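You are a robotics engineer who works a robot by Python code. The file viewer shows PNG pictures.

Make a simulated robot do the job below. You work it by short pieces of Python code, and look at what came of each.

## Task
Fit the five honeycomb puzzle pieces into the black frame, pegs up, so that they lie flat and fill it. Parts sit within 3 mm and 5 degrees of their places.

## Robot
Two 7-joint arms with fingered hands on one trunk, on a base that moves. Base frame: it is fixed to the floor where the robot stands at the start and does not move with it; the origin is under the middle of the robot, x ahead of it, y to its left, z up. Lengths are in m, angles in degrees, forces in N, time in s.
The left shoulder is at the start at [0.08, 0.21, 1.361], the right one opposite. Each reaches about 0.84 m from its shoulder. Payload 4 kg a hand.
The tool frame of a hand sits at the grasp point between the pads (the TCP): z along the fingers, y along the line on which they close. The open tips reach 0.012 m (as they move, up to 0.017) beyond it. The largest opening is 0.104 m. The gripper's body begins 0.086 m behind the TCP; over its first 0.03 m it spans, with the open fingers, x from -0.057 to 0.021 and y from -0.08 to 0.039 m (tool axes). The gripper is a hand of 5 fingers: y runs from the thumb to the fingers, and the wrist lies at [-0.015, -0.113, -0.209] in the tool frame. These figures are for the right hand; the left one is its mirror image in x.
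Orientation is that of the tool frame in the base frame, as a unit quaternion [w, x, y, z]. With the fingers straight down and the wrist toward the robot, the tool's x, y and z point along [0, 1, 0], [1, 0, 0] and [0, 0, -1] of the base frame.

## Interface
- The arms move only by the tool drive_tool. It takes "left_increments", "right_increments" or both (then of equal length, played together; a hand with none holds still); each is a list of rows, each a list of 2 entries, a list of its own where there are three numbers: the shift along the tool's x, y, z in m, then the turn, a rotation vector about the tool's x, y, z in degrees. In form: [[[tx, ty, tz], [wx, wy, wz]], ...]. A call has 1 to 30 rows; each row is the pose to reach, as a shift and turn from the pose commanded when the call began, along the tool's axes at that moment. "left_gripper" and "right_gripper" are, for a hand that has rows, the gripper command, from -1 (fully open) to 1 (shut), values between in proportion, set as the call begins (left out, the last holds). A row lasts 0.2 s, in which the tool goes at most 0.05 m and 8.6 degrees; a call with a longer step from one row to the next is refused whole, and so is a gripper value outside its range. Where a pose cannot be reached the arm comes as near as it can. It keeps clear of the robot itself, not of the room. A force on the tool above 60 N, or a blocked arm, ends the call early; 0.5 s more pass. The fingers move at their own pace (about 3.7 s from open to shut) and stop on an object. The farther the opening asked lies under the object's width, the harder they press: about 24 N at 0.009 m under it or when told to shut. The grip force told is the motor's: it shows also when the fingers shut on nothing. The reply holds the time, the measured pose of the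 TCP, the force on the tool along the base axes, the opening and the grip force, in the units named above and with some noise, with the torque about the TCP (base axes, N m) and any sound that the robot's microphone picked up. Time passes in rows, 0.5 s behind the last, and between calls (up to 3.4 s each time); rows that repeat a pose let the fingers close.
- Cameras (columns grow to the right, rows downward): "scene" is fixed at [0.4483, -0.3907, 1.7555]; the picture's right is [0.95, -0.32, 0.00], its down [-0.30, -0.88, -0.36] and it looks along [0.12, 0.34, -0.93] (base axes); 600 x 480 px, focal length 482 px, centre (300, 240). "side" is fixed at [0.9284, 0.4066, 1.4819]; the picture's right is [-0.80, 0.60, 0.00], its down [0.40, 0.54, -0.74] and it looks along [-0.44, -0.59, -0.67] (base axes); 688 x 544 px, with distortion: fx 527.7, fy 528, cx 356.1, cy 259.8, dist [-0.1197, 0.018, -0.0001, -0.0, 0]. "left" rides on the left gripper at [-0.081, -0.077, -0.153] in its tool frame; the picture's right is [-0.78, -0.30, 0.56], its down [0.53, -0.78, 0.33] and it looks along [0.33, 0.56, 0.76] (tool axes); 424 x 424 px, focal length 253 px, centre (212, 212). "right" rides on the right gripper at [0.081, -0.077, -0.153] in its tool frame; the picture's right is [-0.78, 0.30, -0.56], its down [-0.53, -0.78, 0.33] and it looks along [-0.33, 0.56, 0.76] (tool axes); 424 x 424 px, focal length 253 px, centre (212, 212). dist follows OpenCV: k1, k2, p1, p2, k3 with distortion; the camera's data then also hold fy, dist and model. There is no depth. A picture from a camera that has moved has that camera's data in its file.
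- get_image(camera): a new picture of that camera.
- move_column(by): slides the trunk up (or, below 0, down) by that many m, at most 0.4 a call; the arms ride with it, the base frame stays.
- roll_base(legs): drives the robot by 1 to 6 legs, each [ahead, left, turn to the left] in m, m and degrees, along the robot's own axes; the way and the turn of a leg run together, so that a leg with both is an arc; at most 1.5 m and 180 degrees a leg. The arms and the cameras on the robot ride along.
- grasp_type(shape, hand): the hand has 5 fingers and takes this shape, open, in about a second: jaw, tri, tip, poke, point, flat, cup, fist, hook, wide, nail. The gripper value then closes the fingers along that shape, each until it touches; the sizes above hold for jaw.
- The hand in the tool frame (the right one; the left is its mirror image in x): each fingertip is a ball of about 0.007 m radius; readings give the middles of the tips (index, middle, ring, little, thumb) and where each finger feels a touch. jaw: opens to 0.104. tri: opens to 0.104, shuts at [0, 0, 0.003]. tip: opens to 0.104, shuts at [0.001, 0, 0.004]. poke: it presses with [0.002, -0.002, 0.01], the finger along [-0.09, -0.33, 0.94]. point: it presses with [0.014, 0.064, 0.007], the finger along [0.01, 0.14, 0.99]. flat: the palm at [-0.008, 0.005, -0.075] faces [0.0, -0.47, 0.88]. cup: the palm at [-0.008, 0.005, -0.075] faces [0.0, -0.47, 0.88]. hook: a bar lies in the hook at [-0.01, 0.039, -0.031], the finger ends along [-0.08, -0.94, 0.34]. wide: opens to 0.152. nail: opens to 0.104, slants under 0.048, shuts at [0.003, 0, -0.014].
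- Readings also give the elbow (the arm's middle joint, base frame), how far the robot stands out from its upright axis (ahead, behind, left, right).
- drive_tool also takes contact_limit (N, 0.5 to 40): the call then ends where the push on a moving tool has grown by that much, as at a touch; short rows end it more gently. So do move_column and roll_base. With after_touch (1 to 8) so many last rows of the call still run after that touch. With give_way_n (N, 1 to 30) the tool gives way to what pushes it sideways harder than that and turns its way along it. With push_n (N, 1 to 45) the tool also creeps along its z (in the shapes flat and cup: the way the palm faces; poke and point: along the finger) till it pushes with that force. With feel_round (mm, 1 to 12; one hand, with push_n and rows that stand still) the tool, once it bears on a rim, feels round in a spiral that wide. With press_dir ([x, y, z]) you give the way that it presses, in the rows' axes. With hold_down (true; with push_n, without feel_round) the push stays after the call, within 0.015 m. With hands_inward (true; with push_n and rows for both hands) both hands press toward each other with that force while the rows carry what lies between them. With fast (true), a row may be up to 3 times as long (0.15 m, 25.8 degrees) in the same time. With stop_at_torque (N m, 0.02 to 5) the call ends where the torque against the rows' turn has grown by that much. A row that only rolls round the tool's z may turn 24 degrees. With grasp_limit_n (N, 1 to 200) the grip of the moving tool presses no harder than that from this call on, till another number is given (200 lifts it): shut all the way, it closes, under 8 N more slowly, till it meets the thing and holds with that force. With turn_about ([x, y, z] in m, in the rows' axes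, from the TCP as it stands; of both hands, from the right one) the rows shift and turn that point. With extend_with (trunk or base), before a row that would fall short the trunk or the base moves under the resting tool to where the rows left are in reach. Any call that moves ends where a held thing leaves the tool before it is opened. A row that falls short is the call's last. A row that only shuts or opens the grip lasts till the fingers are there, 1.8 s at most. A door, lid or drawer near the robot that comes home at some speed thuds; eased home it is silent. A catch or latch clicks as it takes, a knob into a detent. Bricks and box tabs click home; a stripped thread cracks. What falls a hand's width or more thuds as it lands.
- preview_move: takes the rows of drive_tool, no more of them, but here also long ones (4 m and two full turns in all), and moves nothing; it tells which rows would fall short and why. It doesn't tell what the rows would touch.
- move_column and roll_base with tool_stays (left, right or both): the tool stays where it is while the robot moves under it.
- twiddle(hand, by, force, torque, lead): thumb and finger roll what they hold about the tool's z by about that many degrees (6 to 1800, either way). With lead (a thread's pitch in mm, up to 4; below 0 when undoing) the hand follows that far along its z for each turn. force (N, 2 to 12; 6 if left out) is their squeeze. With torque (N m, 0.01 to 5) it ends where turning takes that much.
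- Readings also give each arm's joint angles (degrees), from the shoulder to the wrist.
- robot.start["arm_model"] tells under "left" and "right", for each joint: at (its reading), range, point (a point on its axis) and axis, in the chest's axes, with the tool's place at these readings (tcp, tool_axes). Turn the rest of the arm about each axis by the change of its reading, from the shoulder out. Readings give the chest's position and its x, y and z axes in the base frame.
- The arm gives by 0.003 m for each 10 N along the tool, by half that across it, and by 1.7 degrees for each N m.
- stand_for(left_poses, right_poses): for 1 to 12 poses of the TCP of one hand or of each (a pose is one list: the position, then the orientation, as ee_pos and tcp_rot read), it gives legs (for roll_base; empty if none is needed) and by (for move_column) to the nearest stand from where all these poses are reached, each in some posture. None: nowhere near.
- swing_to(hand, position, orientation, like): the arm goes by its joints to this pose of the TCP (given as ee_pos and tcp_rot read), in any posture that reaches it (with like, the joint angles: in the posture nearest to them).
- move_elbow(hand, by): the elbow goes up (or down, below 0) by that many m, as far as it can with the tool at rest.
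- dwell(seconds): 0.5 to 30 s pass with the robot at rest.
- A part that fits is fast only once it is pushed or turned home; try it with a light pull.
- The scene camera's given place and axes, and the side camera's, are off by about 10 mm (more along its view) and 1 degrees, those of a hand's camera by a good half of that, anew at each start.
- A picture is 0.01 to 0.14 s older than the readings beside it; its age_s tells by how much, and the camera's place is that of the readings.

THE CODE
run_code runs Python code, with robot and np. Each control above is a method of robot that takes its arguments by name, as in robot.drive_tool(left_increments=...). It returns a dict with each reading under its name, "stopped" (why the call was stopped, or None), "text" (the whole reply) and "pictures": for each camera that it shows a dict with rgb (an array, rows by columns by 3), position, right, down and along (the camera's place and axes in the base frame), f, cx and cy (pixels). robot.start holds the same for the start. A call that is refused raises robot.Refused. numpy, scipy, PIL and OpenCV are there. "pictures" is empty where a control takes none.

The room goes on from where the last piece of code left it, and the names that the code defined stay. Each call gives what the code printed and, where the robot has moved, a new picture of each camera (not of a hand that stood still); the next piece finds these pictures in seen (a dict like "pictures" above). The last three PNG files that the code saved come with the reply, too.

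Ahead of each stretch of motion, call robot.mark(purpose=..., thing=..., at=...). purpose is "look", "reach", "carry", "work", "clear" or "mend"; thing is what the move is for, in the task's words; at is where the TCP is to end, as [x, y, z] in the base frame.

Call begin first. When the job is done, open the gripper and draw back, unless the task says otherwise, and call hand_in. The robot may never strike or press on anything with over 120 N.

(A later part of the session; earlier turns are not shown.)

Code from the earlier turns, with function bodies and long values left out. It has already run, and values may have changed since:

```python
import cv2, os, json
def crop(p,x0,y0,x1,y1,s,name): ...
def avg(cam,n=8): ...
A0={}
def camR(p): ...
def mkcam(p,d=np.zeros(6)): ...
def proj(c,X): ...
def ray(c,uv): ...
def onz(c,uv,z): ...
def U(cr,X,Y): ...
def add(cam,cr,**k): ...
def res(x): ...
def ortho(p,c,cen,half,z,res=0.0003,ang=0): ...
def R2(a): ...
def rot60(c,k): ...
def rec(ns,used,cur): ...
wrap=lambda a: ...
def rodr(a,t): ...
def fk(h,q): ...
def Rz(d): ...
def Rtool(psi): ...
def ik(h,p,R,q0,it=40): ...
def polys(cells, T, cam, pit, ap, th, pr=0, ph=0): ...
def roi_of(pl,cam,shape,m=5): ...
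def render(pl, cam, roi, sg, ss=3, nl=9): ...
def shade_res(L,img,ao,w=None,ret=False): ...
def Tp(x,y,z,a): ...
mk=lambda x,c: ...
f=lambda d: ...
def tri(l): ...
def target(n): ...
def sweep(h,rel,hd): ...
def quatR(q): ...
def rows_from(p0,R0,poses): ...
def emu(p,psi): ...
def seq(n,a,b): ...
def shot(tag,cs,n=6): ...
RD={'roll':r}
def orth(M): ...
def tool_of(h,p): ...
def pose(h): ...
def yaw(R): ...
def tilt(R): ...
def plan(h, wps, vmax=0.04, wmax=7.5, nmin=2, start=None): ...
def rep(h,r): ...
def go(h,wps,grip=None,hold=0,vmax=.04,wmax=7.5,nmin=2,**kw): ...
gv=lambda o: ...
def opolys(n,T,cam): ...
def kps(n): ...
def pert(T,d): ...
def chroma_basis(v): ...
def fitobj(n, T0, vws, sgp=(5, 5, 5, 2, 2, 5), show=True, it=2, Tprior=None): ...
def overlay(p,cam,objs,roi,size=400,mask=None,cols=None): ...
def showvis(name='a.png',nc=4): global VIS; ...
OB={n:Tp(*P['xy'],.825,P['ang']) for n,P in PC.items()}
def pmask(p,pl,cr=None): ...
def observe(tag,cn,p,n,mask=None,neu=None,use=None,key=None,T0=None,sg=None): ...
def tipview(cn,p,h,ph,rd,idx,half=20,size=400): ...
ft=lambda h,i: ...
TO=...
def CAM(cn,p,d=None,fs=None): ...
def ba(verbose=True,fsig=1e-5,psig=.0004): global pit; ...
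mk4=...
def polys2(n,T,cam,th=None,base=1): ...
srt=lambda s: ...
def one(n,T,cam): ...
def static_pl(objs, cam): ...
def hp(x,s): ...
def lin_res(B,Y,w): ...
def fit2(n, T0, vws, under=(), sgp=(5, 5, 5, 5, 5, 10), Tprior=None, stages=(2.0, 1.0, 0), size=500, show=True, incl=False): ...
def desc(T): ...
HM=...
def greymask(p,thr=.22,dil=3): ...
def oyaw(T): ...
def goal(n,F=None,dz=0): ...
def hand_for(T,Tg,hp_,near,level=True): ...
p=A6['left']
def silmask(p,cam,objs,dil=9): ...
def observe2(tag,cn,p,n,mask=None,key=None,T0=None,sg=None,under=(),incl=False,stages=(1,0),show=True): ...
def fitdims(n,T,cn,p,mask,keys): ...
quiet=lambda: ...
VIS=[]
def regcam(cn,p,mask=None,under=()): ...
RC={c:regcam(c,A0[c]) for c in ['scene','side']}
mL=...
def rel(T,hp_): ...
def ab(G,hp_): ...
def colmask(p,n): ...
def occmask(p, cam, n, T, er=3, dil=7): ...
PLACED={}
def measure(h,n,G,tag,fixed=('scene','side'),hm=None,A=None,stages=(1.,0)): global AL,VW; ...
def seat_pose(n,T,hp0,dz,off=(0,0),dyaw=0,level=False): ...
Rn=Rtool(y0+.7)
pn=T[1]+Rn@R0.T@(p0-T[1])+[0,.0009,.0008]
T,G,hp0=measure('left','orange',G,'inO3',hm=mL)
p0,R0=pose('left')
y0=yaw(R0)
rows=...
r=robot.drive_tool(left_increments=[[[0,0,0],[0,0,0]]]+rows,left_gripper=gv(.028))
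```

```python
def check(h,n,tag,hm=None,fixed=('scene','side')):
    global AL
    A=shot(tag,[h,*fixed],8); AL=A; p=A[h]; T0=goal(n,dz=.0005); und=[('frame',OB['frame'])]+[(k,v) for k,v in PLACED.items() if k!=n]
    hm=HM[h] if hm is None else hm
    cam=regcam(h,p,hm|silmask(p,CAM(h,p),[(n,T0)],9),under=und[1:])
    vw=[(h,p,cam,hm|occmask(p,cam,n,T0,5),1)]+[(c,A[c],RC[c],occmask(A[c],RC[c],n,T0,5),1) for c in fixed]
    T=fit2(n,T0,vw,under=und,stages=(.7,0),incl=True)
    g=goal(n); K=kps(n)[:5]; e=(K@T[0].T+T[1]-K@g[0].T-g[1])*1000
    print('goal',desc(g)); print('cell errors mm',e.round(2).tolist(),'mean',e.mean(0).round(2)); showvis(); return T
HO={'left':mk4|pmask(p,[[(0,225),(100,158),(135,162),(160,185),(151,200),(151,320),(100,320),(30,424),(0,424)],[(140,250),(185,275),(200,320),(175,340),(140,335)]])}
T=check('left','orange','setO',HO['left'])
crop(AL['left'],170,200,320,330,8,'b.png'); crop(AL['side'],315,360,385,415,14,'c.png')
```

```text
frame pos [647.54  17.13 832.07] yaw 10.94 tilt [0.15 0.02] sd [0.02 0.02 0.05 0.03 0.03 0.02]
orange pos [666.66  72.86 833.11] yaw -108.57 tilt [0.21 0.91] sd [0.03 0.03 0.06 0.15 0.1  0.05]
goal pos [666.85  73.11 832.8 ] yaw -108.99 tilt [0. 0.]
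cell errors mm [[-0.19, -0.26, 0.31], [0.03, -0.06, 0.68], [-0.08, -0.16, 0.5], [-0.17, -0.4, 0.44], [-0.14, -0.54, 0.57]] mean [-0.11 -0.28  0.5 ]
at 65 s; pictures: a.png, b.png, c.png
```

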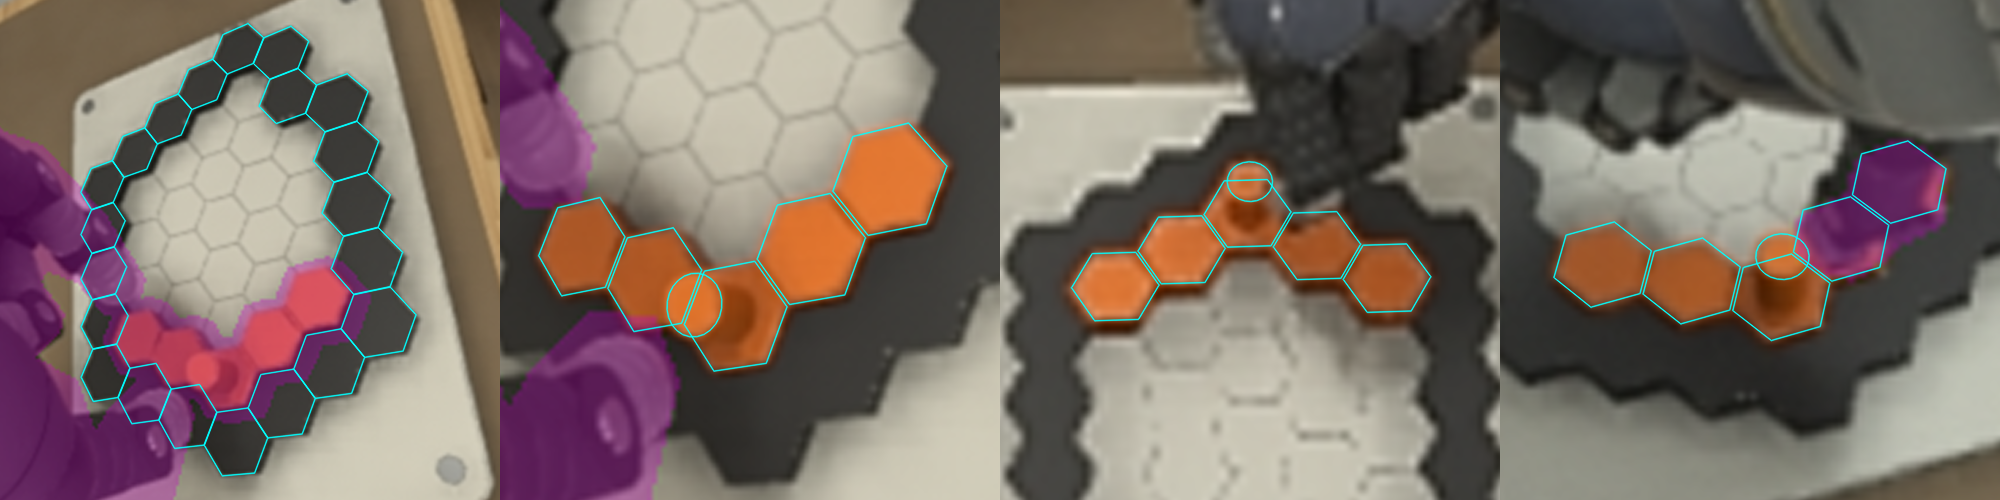

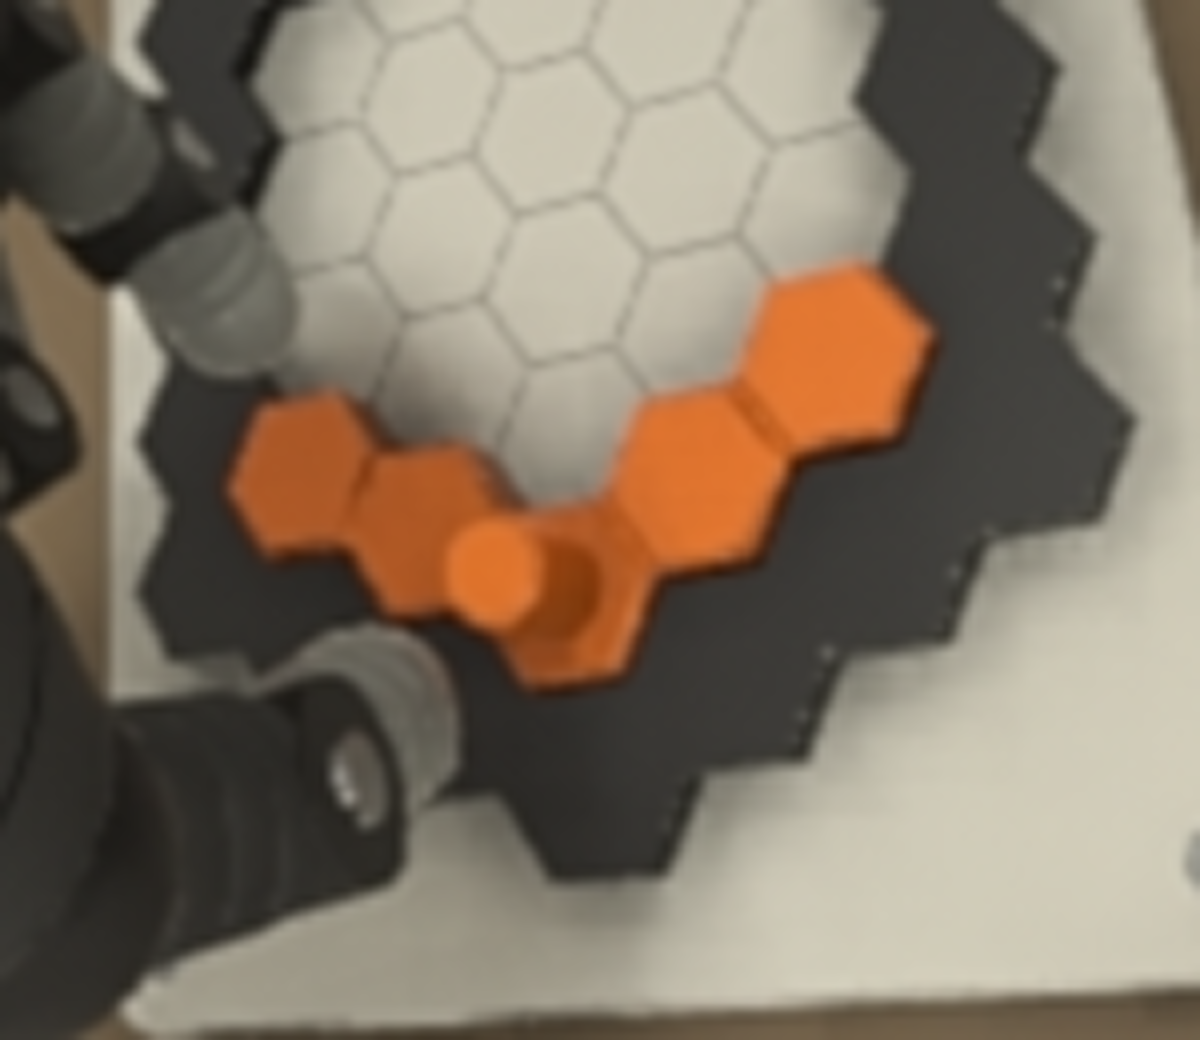

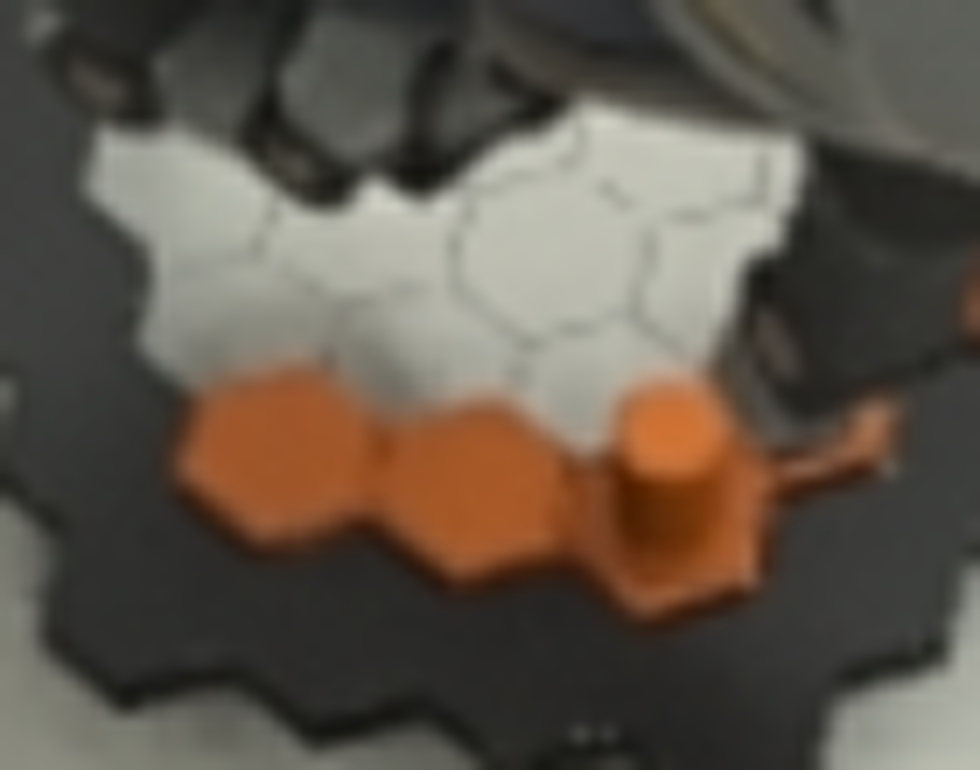

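```python
SEAT=.0005
def flat(T): return (Rz(oyaw(T)),np.r_[T[1][:2],goal('orange',dz=SEAT)[1][2]])
PLACED['orange']=flat(T)
def go2(wl,wr,gl=None,gr=None,vmax=.03,wmax=7.5,hold=0,**kw):
    a=plan('left',wl,vmax,wmax); b=plan('right',wr,vmax,wmax); n=max(len(a),len(b))
    a=plan('left',wl,vmax,wmax,n); b=plan('right',wr,vmax,wmax,n); k={}
    if gl is not None:k['left_gripper']=gl
    if gr is not None:k['right_gripper']=gr
    r=robot.drive_tool(left_increments=a+[a[-1]]*hold,right_increments=b+[b[-1]]*hold,**k,**kw); print(n,'rows'); rep('left',r); rep('right',r); return r
tp=np.r_[OB['green'][1][:2],.875]
robot.mark(purpose='reach',thing='green puzzle piece',at=[*tp[:2],.843])
r=go2([([.675,.12,.925],-90),([.69,.21,.95],-90)],[(tp+[-.015,-.005,.035],45),(tp,55)],gr=gv(.032))
```

```text
11 rows
t 68.5 stop None | pos [0.6893 0.2083 0.9485] yaw -89.65 tilt [-0.48  0.1 ] F [-0.7, -0.5, -0.1] open 0.031 grip 0.1
  tips [0.0001, 0.0228, 0.0047] [0.0, -0.022, 0.003] q [59.7, 26.6, -31.5, 92.5, 55.8, -115.3, -81.2]
   left joints allow a turn about the tool's z of [130.0, -160.0]
   right joints allow a turn about the tool's z of [280.0, -120.0]
t 68.5 stop None | pos [ 0.6005 -0.3809  0.8765] yaw 55.11 tilt [ 0.17 -0.13] F [-0.1, -0.5, -0.4] open 0.0291 grip 0.1
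  tips [0.0004, 0.0217, 0.0055] [0.0, -0.0238, 0.0024] q [24.9, 24.3, 4.4, 77.0, 36.0, -104.3, -90.7]
   left joints allow a turn about the tool's z of [130.0, -160.0]
   right joints allow a turn about the tool's z of [280.0, -120.0]
at 69 s; pictures: scene, right, left, side
```

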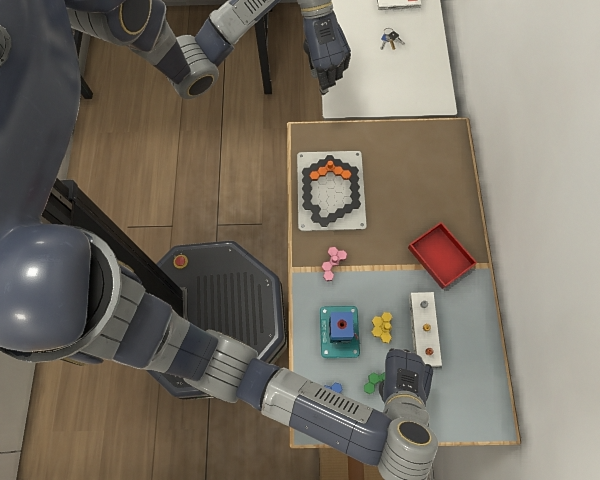

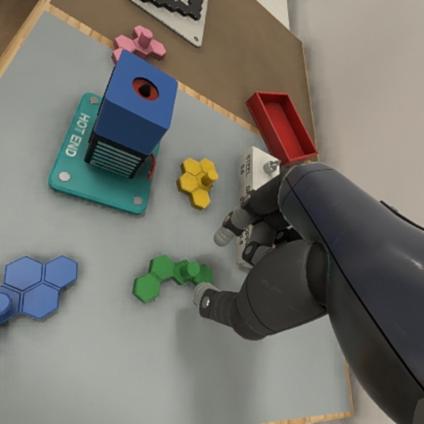

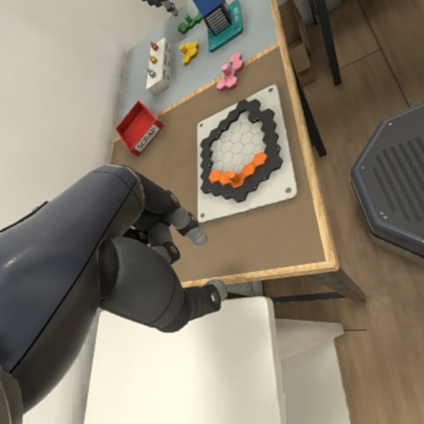

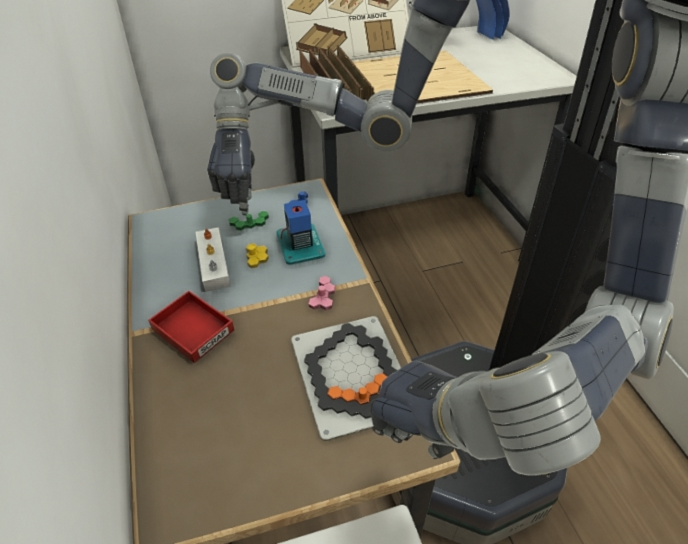

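```python
A7=shot('preG',['right','left'],8); RD['preG']=r; p=A7['right']; print(pose('right')[0])
VIS.append(overlay(p,CAM('right',p),[('green',OB['green'])],(120,180,280,340),800))
cam=CAM('left',A7['left']); VIS.append(overlay(A7['left'],cam,[('frame',OB['frame']),('orange',PLACED['orange'])],roi_of(one('frame',OB['frame'],cam),cam,(424,424)),800))
showvis()
```

```text
[ 0.6005 -0.3809  0.8765]
at 69 s; pictures: a.png
```

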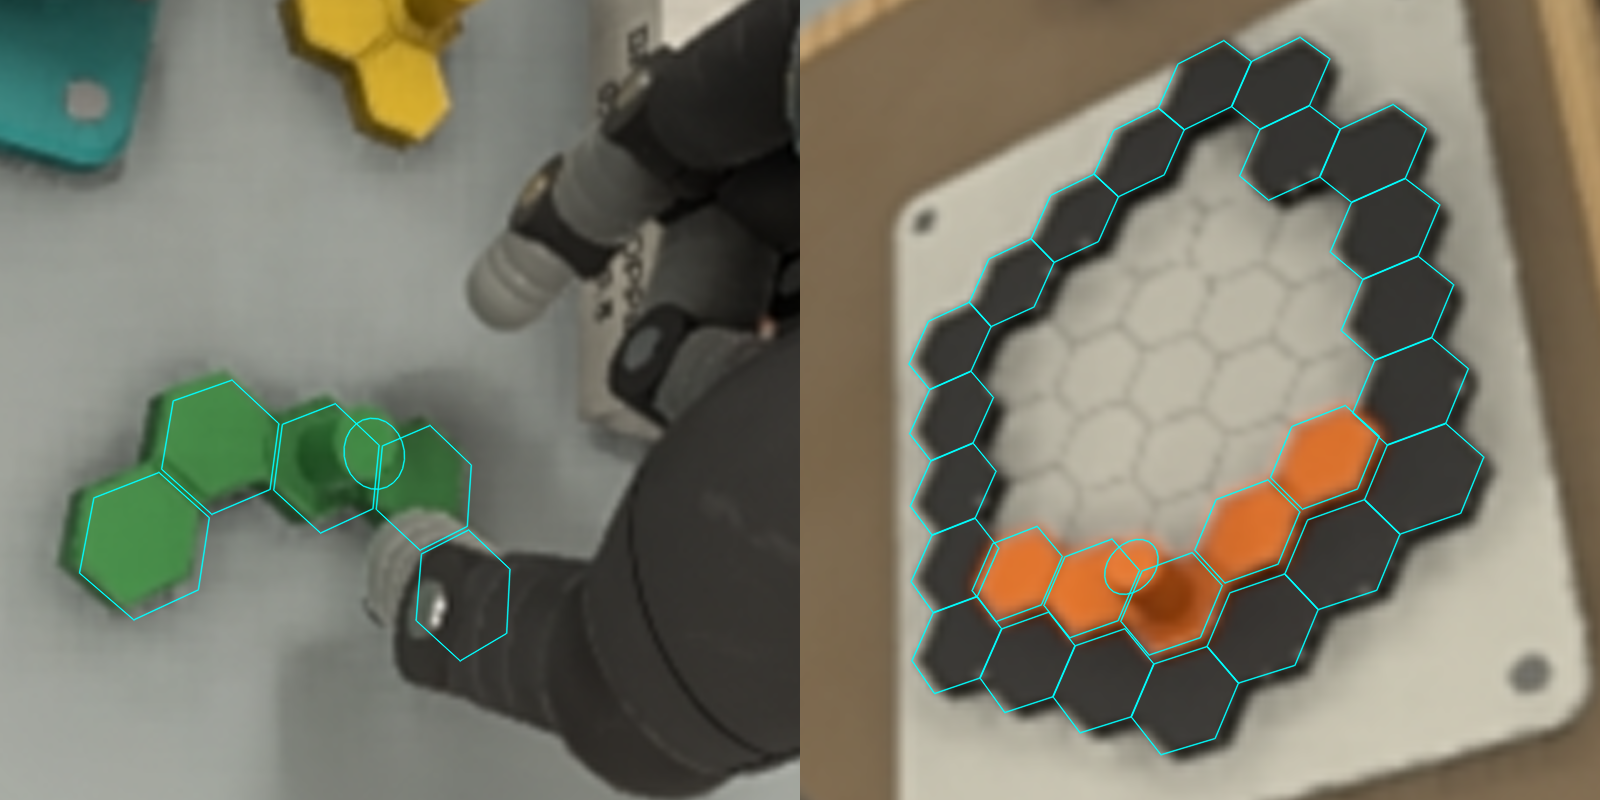

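```python
cr7=(120,180,5)
HO['right']=pmask(p,[[(355,570),(380,505),(450,497),(510,540),(580,540),(620,450),(600,370),(575,310),(520,340),(470,325),(458,275),(530,170),(620,60),(720,0),(800,0),(800,800),(560,770),(390,690)]],cr7)|pmask(p,[[(260,182),(300,158),(330,160),(424,215),(424,424),(385,424),(330,325),(260,345)]])
with quiet():
    observe2('preG','right',p,'green',mask=HO['right'],stages=(2,1,0)); observe2('preG','right',p,'yellow',stages=(2,1,0)); observe2('preG','right',p,'blue',stages=(2,1,0),sg=.3)
    observe2('preG','left',A7['left'],'frame',under=list(PLACED.items()),incl=True); observe2('preG','left',A7['left'],'pink',sg=.25)
TO.append(('right',p,'right',p,np.array(r['right_fingertips'][0]),U(cr7,508,288),.8))
ba(); showvis(nc=5)
```

```text
cost 89.5 pit, z [ 19.9029 828.1417 830.5557 832.5557] [0.0214 0.5133 0.5138 3.0437] f% [-0. -0. -0. -0.]
scene [ -3.1  -2.  -20.6] [-0.84 -0.61  1.44] [2.1 1.9 1. ]
side [ 1.7 -1.4 12.7] [-0.28 -0.08  0.13] [1.2 0.8 0.8]
left [ 2.8 -1.  -1. ] [0.13 0.72 0.27] [0.4 0.4 0.5]
right [-1.5 -3.8  4.4] [-0.54 -0.4   0.21] [0.5 0.6 0.7]
blue [ 477.36 -381.29  828.14] -5.46 [0.47 0.43]
frame [646.98  16.85 830.56] 10.90 [0.23 0.25]
green [ 600.09 -380.91  828.14] -18.80 [0.44 0.39]
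orange [848.6   23.59 828.14] 18.47 [0.27 0.29]
pink [ 596.96 -131.09  828.14] 18.02 [0.29 0.29]
yellow [ 641.87 -293.55  828.14] 5.31 [0.38 0.34]
preG right blue [ 0.27 -0.15] 0.64
tips [[0.0, 0.3], [-0.9, -0.7], [-0.9, -3.6], [0.6, 0.8], [0.3, -4.5], [0.0, -0.4], [-0.0, -0.0], [-0.9, 0.6], [-0.3, -0.5], [-1.3, 1.6]]
{('atO', 'left'): [-0.4, 0.2, 0.0], ('col', 'right'): [0.1, -0.3, -0.3], ('hovO', 'left'): [0.2, 0.1, -0.1], ('preG', 'left'): [-0.2, 0.2, -0.3], ('preG', 'right'): [0.3, 0.3, -0.1], ('preO', 'left'): [0.5, 0.4, 0.2], ('roll', 'right'): [-0.0, 0.1, 0.4], ('start', 'left'): [0.3, -0.4, -0.1], ('start', 'right'): [-0.3, -0.1, -0.2]}
at 69 s; pictures: none, as the robot has not moved
```

```python
def refresh():
    global RC
    with quiet(): RC={c:regcam(c,A0[c]) for c in ['scene','side']}
refresh()
PLACED['orange']=(Rz(.42)@goal('orange')[0],goal('orange',dz=SEAT)[1]+[-.00019,-.00026,0])
tp=np.r_[OB['green'][1][:2],.8435]
robot.mark(purpose='reach',thing='green puzzle piece',at=tp.tolist())
r=go('right',[(tp,55)],grip=gv(.025),vmax=.012)
e=pose('right')[0]-tp
if np.abs(e).max()<.002:
    r=robot.drive_tool(right_increments=[[[0,0,0],[0,0,0]]],right_gripper=1,grasp_limit_n=8); rep('right',r)
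```

```text
4 rows
t 69.7 stop None | pos [ 0.6002 -0.3793  0.8431] yaw 55.25 tilt [ 0.09 -0.03] F [0.7, -0.6, -0.1] open 0.0225 grip 0.0
  tips [0.0001, 0.0197, 0.0041] [0.0, -0.0218, 0.003] q [25.0, 22.8, 4.2, 72.3, 35.4, -99.4, -94.3]
   right joints allow a turn about the tool's z of [270.0, -110.0]
t 71.2 stop None | pos [ 0.6003 -0.3795  0.8434] yaw 55.20 tilt [ 0.15 -0.08] F [0.5, 0.3, -0.7] open 0.0068 grip 7.9
  tips [0.0015, 0.0095, 0.0043] [-0.0002, -0.011, 0.0025] q [25.0, 22.8, 4.2, 72.4, 35.4, -99.4, -94.2]
   left_mean force [0.16, 0.1, -0.01]
   right_mean force [0.08, 0.13, 0.22]
   right_touch [[0.0006, 0.0058, 0.0042], None, None, None, [0.0003, -0.0055, 0.0037]]
   right joints allow a turn about the tool's z of [270.0, -110.0]
at 71 s; pictures: scene, right, side
```

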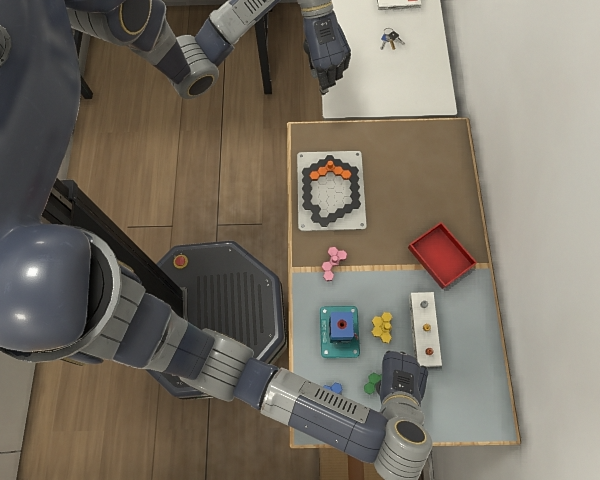

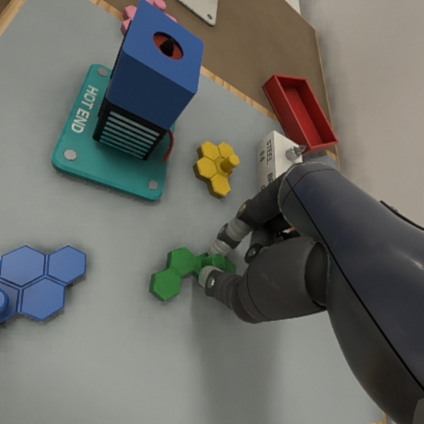

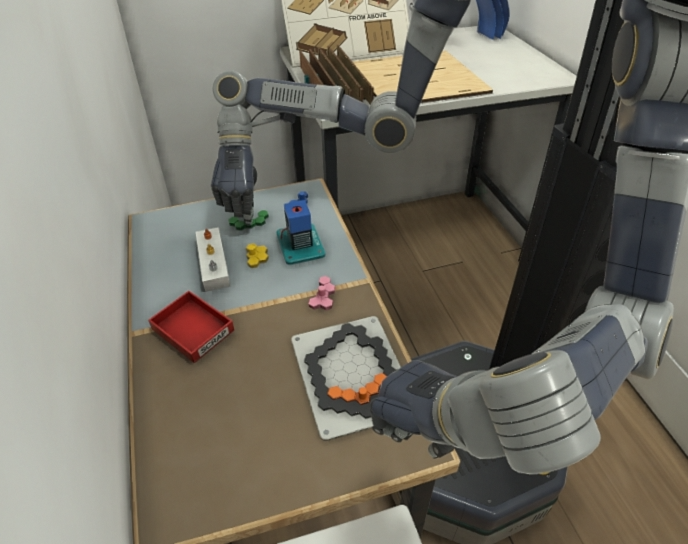

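```python
A8=shot('gripG',['right','side','scene'],8); p=A8['right']
VIS.append(overlay(p,CAM('right',p),[('green',OB['green'])],(130,180,270,320),980)); showvis('g.png')
```

```text
at 71 s; pictures: g.png
```

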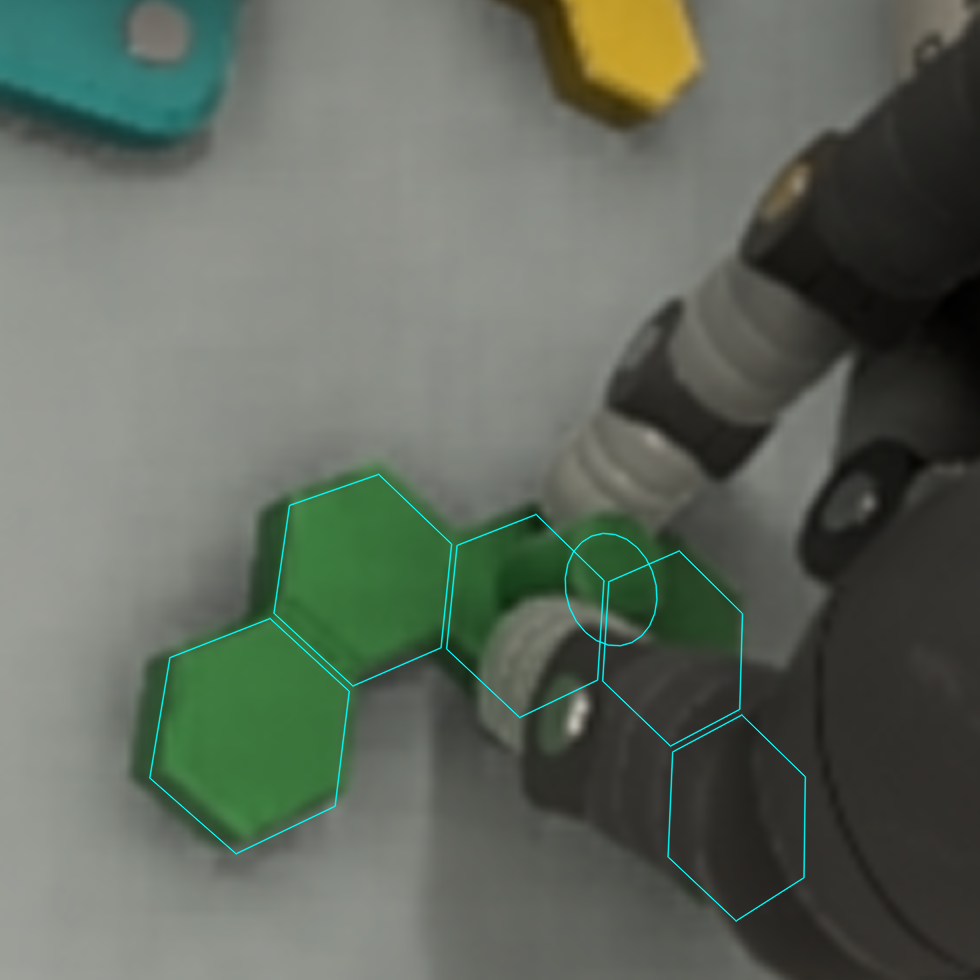

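```python
cr8=(130,180,7)
HM['right']=pmask(p,[[(980,0),(810,130),(730,250),(660,290),(595,400),(535,480),(545,530),(600,520),(660,545),(790,430),(840,380),(830,450),(790,530),(810,600),(780,650),(680,630),(600,590),(530,585),(480,630),(465,720),(520,810),(700,930),(760,980),(980,980)]],cr8)|pmask(p,[[(268,180),(300,158),(330,160),(424,215),(424,424),(385,424),(330,320),(250,328),(268,300)]])
T=fit2('green',OB['green'],[('right',p,CAM('right',p),HM['right'],1)],sgp=(2,2,.5,1,1,5),show=False)
hp0=tool_of('right',p); G=rel(T,hp0)
pn,yn,Rn=hand_for(T,goal('green',dz=.0145),hp0,25,False); print(pn,yn); p0=hp0[0]
wp=[(p0+[.002,.001,.035],55),([.655,-.29,.94],49),([.675,-.07,.915],30),(pn+[0,-.002,.014],yn),(pn,yn)]
print(robot.preview_move(right_increments=plan('right',wp,.028))['text'])
```

```text
green pos [ 600.22 -379.68  828.92] yaw -17.94 tilt [1.3  1.02] sd [0.12 0.05 0.25 0.39 0.13 0.08]
[0.6732 0.0395 0.8616] 24.038737707323776
every row is in reach
right fingertips at the last pose, as now bent (base frame): [[0.685, 0.043, 0.859], [0.678, 0.029, 0.916], [0.68, 0.012, 0.923], [0.685, 0.002, 0.929], [0.666, 0.034, 0.86]]
at 71 s; pictures: scene, side
```

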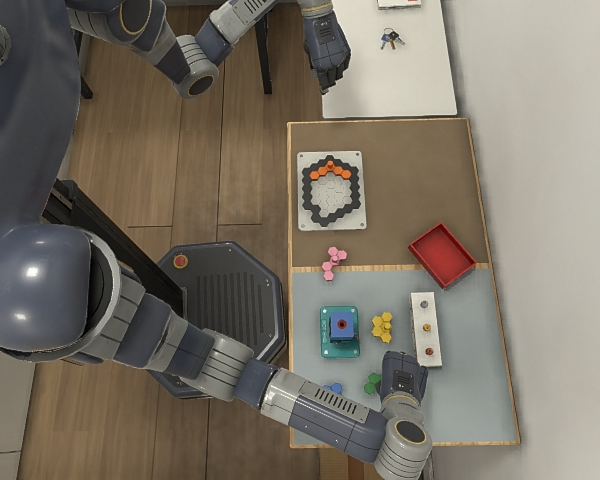

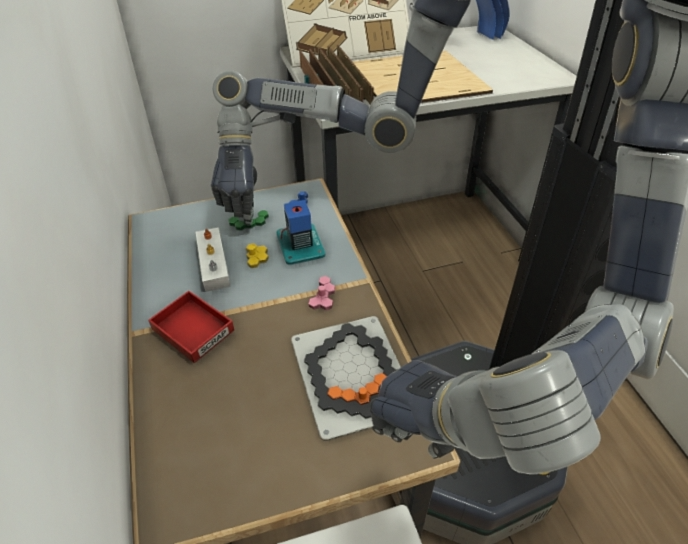

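```python
robot.mark(purpose='carry',thing='green puzzle piece',at=(pn-[0,0,.014]).tolist())
r=go('right',wp,vmax=.028)
```

```text
23 rows
t 76.2 stop None | pos [0.6754 0.0391 0.8622] yaw 23.92 tilt [-0.2   0.01] F [-0.2, 0.0, 0.1] open 0.0068 grip 7.8
  tips [0.0015, 0.0095, 0.0043] [-0.0002, -0.011, 0.0025] q [-32.2, 20.4, -18.3, 80.3, -1.4, -63.6, 13.0]
   right_touch [[0.0007, 0.0057, 0.0034], None, None, None, [0.0014, -0.0064, 0.0027]]
   right joints allow a turn about the tool's z of [120.0, -120.0]
at 76 s; pictures: scene, right, side
```

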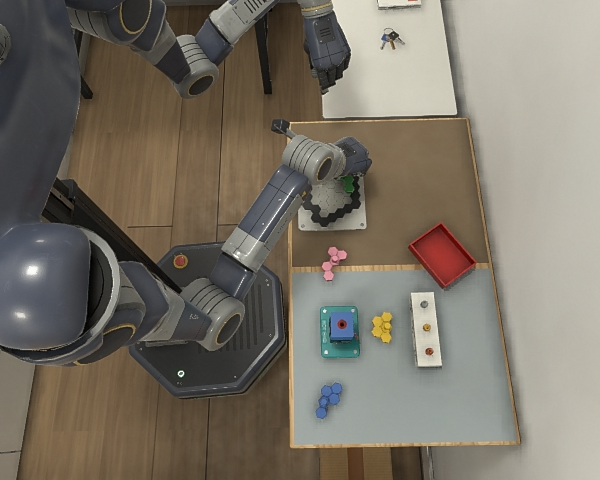

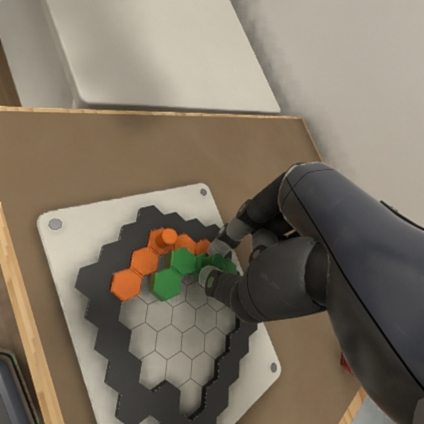

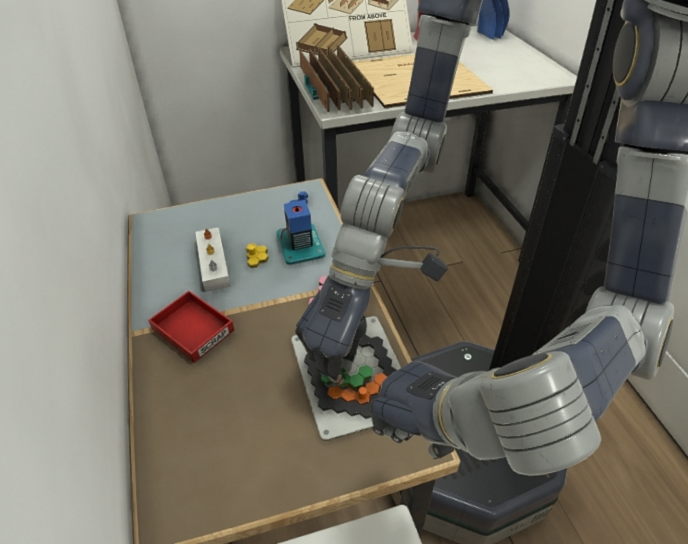

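```python
OTHER={'left':'right','right':'left'}
def measure(h,n,G,tag,fixed=('scene','side'),other=True,A=None,stages=(2.,1.,0),extra={}):
    global AL,VW
    o=OTHER[h]; A=A or shot(tag,[h,*fixed]+([o] if other else []),8); AL=A; p=A[h]; hp0=tool_of(h,p); T0=ab(G,hp0); print('hand',hp0[0],'%.2f'%yaw(hp0[1]),'pred',desc(T0))
    und=[('frame',OB['frame'])]+list(PLACED.items())
    with quiet(): cam=regcam(h,p,HM[h]|silmask(p,CAM(h,p),[(n,T0)],13),under=und[1:])
    vw=[(h,p,cam,HM[h],1)]
    T1=fit2(n,T0,vw,under=und,stages=stages,show=False,sgp=(1,1,.7,2,2,5))
    if other:
        q=A[o]
        with quiet(): c2=regcam(o,q,HO[o]|silmask(q,CAM(o,q),[(n,T1)],9)|handmask(q,CAM(o,q),h,hp0),under=und[1:])
        vw.append((o,q,c2,HO[o]|occmask(q,c2,n,T1),1))
    for c in fixed: vw.append((c,A[c],RC[c],occmask(A[c],RC[c],n,T1),1))
    T=fit2(n,T1,vw,under=und,stages=(.7,0)); VW=vw
    if len(vw)>2: fit2(n,T,vw[1:],under=und,stages=(0,),show=False)
    g=goal(n,dz=SEAT); K=kps(n)[:5]; e=(K@T[0].T+T[1]-K@g[0].T-g[1])*1000
    print('goal',desc(g)); print('cell errors mm',e.round(2).tolist(),'mean',e.mean(0).round(2)); showvis(f'm_{tag}.png',3)
    return T,rel(T,hp0),hp0
def handmask(q,cam,h,hp0):
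    sx=1 if h=='right' else -1; m=np.zeros(q['rgb'].shape[:2],np.uint8)
    def box(levels):
        P=np.array([[sx*x,y,z] for (x0,x1,y0,y1,z) in levels for x in(x0,x1) for y in (y0,y1)])@hp0[1].T+hp0[0]
        cv2.fillConvexPoly(m,cv2.convexHull(np.int32(proj(cam,P))),1)
    box([(-.011,.011,-.024,.022,.012),(-.013,.015,-.05,.05,-.04)]); box([(-.05,.018,-.05,.05,-.033),(-.06,.025,-.07,.055,-.09)])
    return m
T,G,hp0=measure('right','green',G,'hovG')
```

```text
hand [0.6754 0.0391 0.8622] 23.92 pred pos [675.19  39.09 847.79] yaw -49.21 tilt [1.93 0.04]
green pos [675.92  37.76 847.61] yaw -49.35 tilt [2.81 1.03] sd [0.16 0.09 0.3  0.46 0.35 0.16]
green pos [676.02  37.92 847.57] yaw -49.07 tilt [2.25 0.22] sd [0.06 0.06 0.11 0.35 0.25 0.12]
green pos [676.07  38.35 847.92] yaw -48.87 tilt [ 1.72 -1.15] sd [0.08 0.12 0.19 0.62 0.54 0.26]
goal pos [673.03  39.42 833.15] yaw -49.10 tilt [0. 0.]
cell errors mm [[2.99, -1.51, 14.42], [3.01, -1.52, 15.66], [2.99, -1.51, 14.88], [2.98, -1.5, 13.96], [3.0, -1.5, 14.29]] mean [ 2.99 -1.51 14.64]
at 76 s; pictures: m_hovG.png
```

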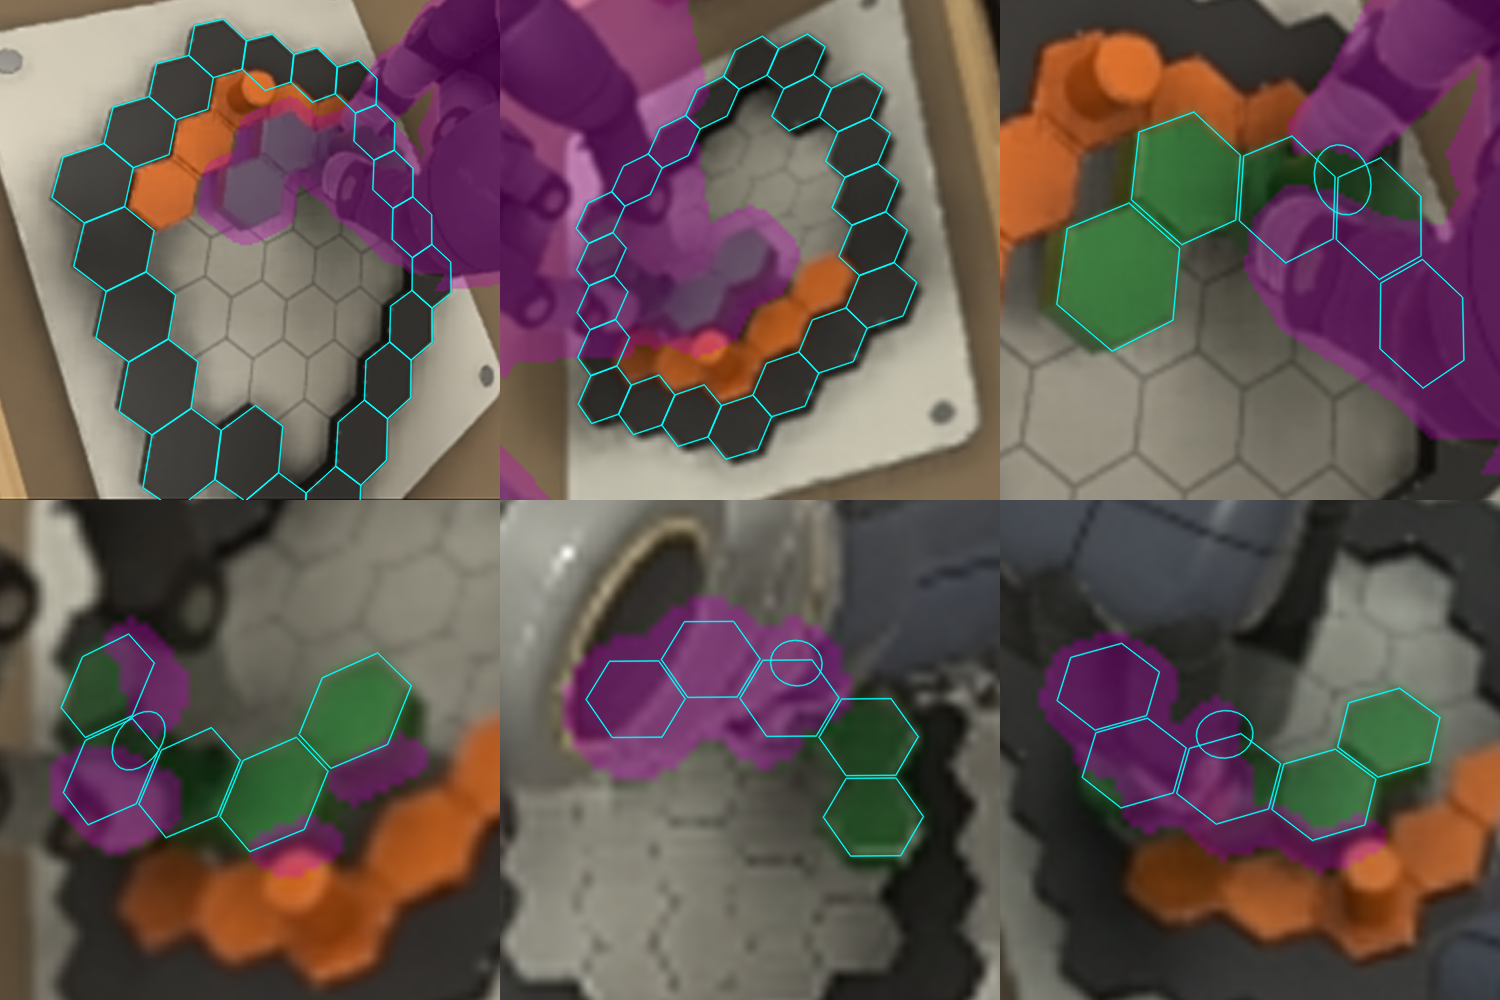

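```python
off=(-.0005,-.00064)
a=seat_pose('green',T,hp0,SEAT+.009,off=off); print(a[:2])
robot.mark(purpose='carry',thing='green puzzle piece',at=(a[0]-[0,0,.009]).tolist())
r=go('right',[a],vmax=.003,wmax=2)
```

```text
(array([0.6719, 0.04  , 0.8568]), np.float64(23.8933902626833))
4 rows
t 77.2 stop None | pos [0.6736 0.0403 0.8576] yaw 24.00 tilt [-0.19  0.03] F [-0.3, 0.2, -0.7] open 0.0068 grip 8.3
  tips [0.0015, 0.0095, 0.0043] [-0.0002, -0.011, 0.0025] q [-32.3, 19.7, -18.5, 80.1, -1.8, -62.8, 13.3]
   right_touch [[0.0007, 0.0055, 0.0041], None, None, None, [0.0002, -0.0066, 0.0023]]
   right joints allow a turn about the tool's z of [110.0, -120.0]
at 77 s; pictures: scene, right, side
```

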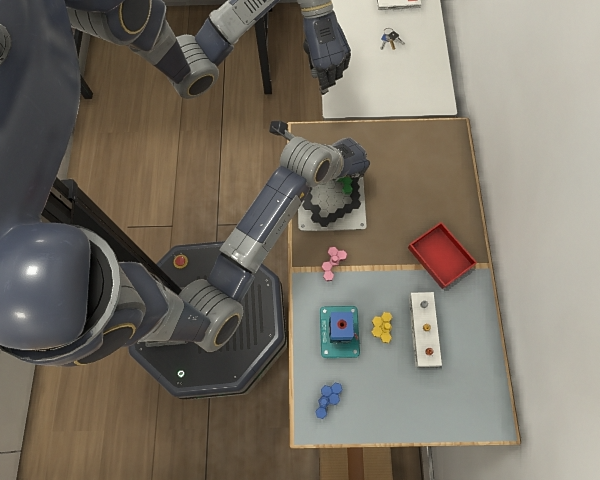

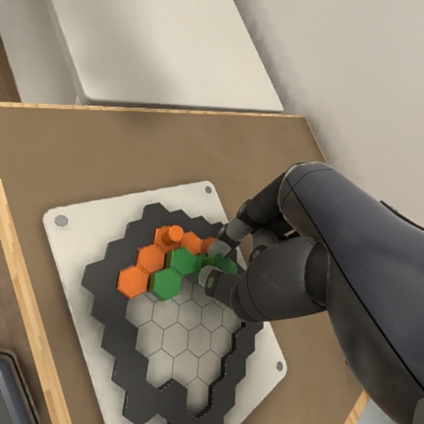

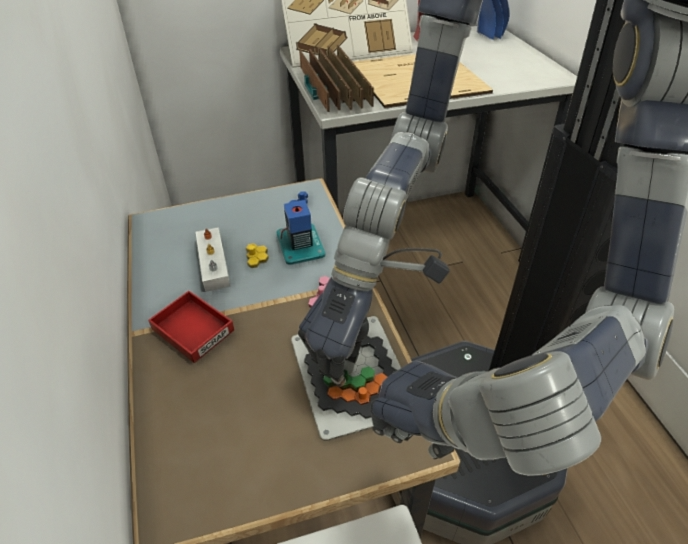

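```python
T,G,hp0=measure('right','green',G,'lowG',stages=(1,0))
```

```text
hand [0.6736 0.0403 0.8576] 24.00 pred pos [674.21  39.12 842.98] yaw -48.99 tilt [2.24 0.2 ]
green pos [672.64  39.46 844.05] yaw -50.35 tilt [2.45 5.14] sd [0.21 0.12 0.38 0.58 0.46 0.18]
green pos [673.19  38.9  843.27] yaw -49.01 tilt [1.74 1.31] sd [0.06 0.07 0.11 0.38 0.26 0.14]
green pos [673.13  39.37 842.94] yaw -49.27 tilt [3.82 2.62] sd [0.09 0.18 0.23 0.55 0.54 0.29]
goal pos [673.03  39.42 833.15] yaw -49.10 tilt [0. 0.]
cell errors mm [[0.15, -0.53, 10.12], [0.15, -0.57, 10.85], [0.13, -0.55, 10.17], [0.18, -0.51, 10.07], [0.21, -0.51, 10.69]] mean [ 0.16 -0.53 10.38]
at 77 s; pictures: m_lowG.png
```

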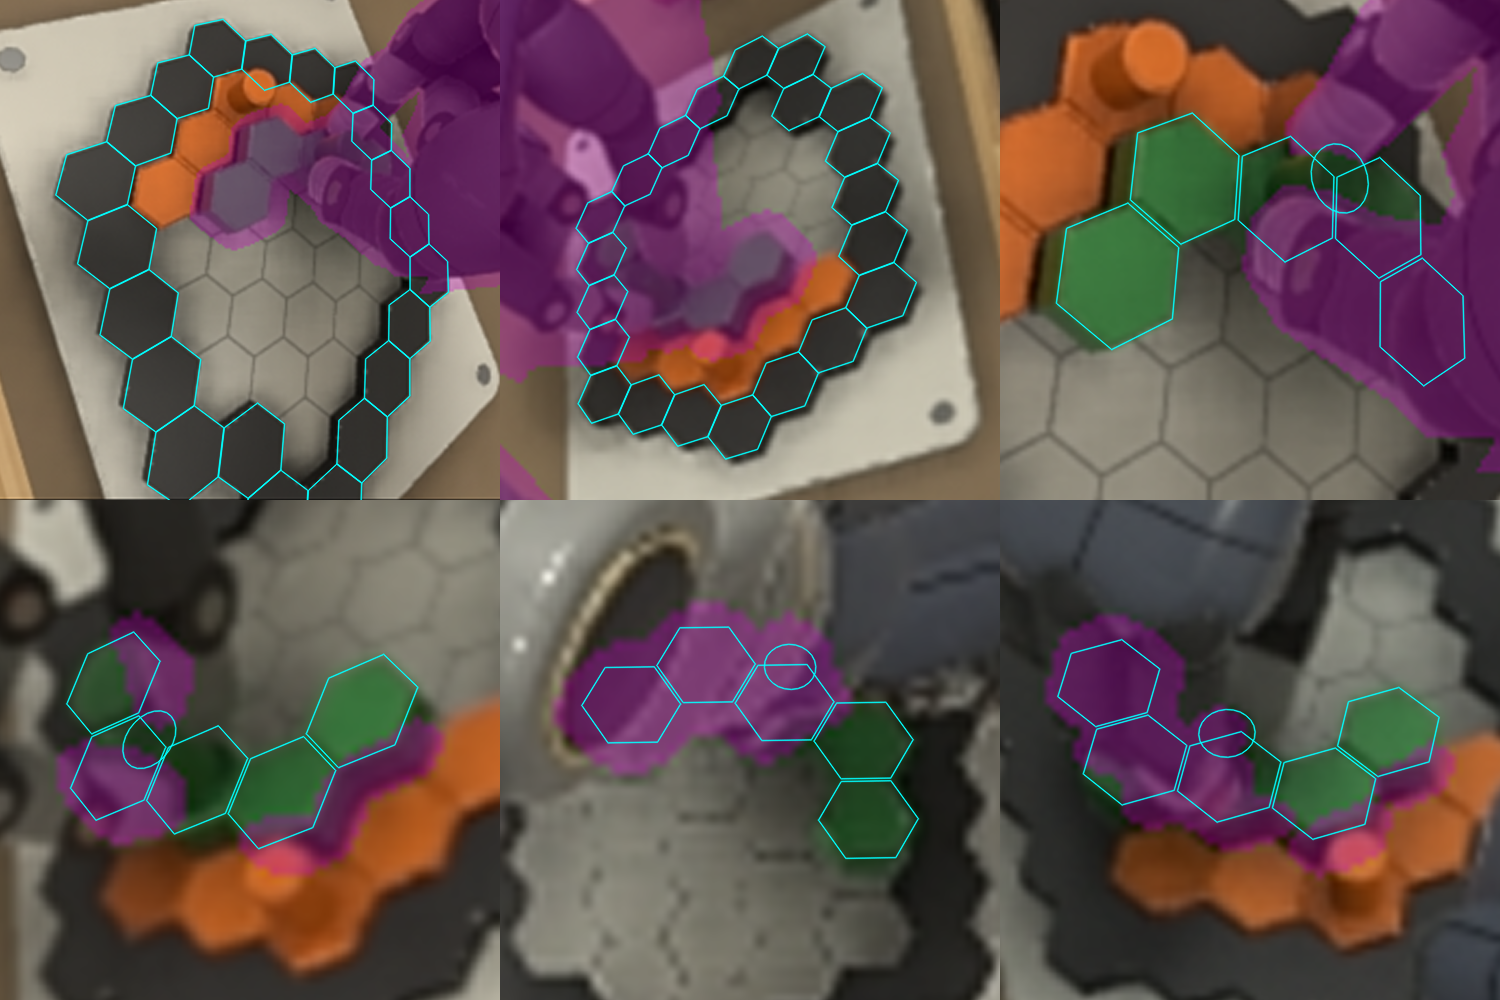

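```python
a=seat_pose('green',T,hp0,SEAT+.0085,off=off); b=seat_pose('green',T,hp0,SEAT-.0015,off=off)
r=go('right',[a,b],vmax=.002,wmax=1,contact_limit=4)
```

```text
8 rows
t 79.2 stop None | pos [0.6716 0.0401 0.846 ] yaw 23.94 tilt [-0.05  0.01] F [-0.4, -0.3, 2.7] open 0.0063 grip 7.3
  tips [0.0015, 0.0095, 0.0043] [0.0002, -0.0117, 0.0025] q [-32.3, 19.1, -18.5, 78.7, -2.0, -60.7, 13.5]
   right_touch [[0.001, 0.0048, 0.0033], None, None, None, [0.0013, -0.0055, 0.0036]]
   right joints allow a turn about the tool's z of [110.0, -120.0]
at 79 s; pictures: scene, right, side
```

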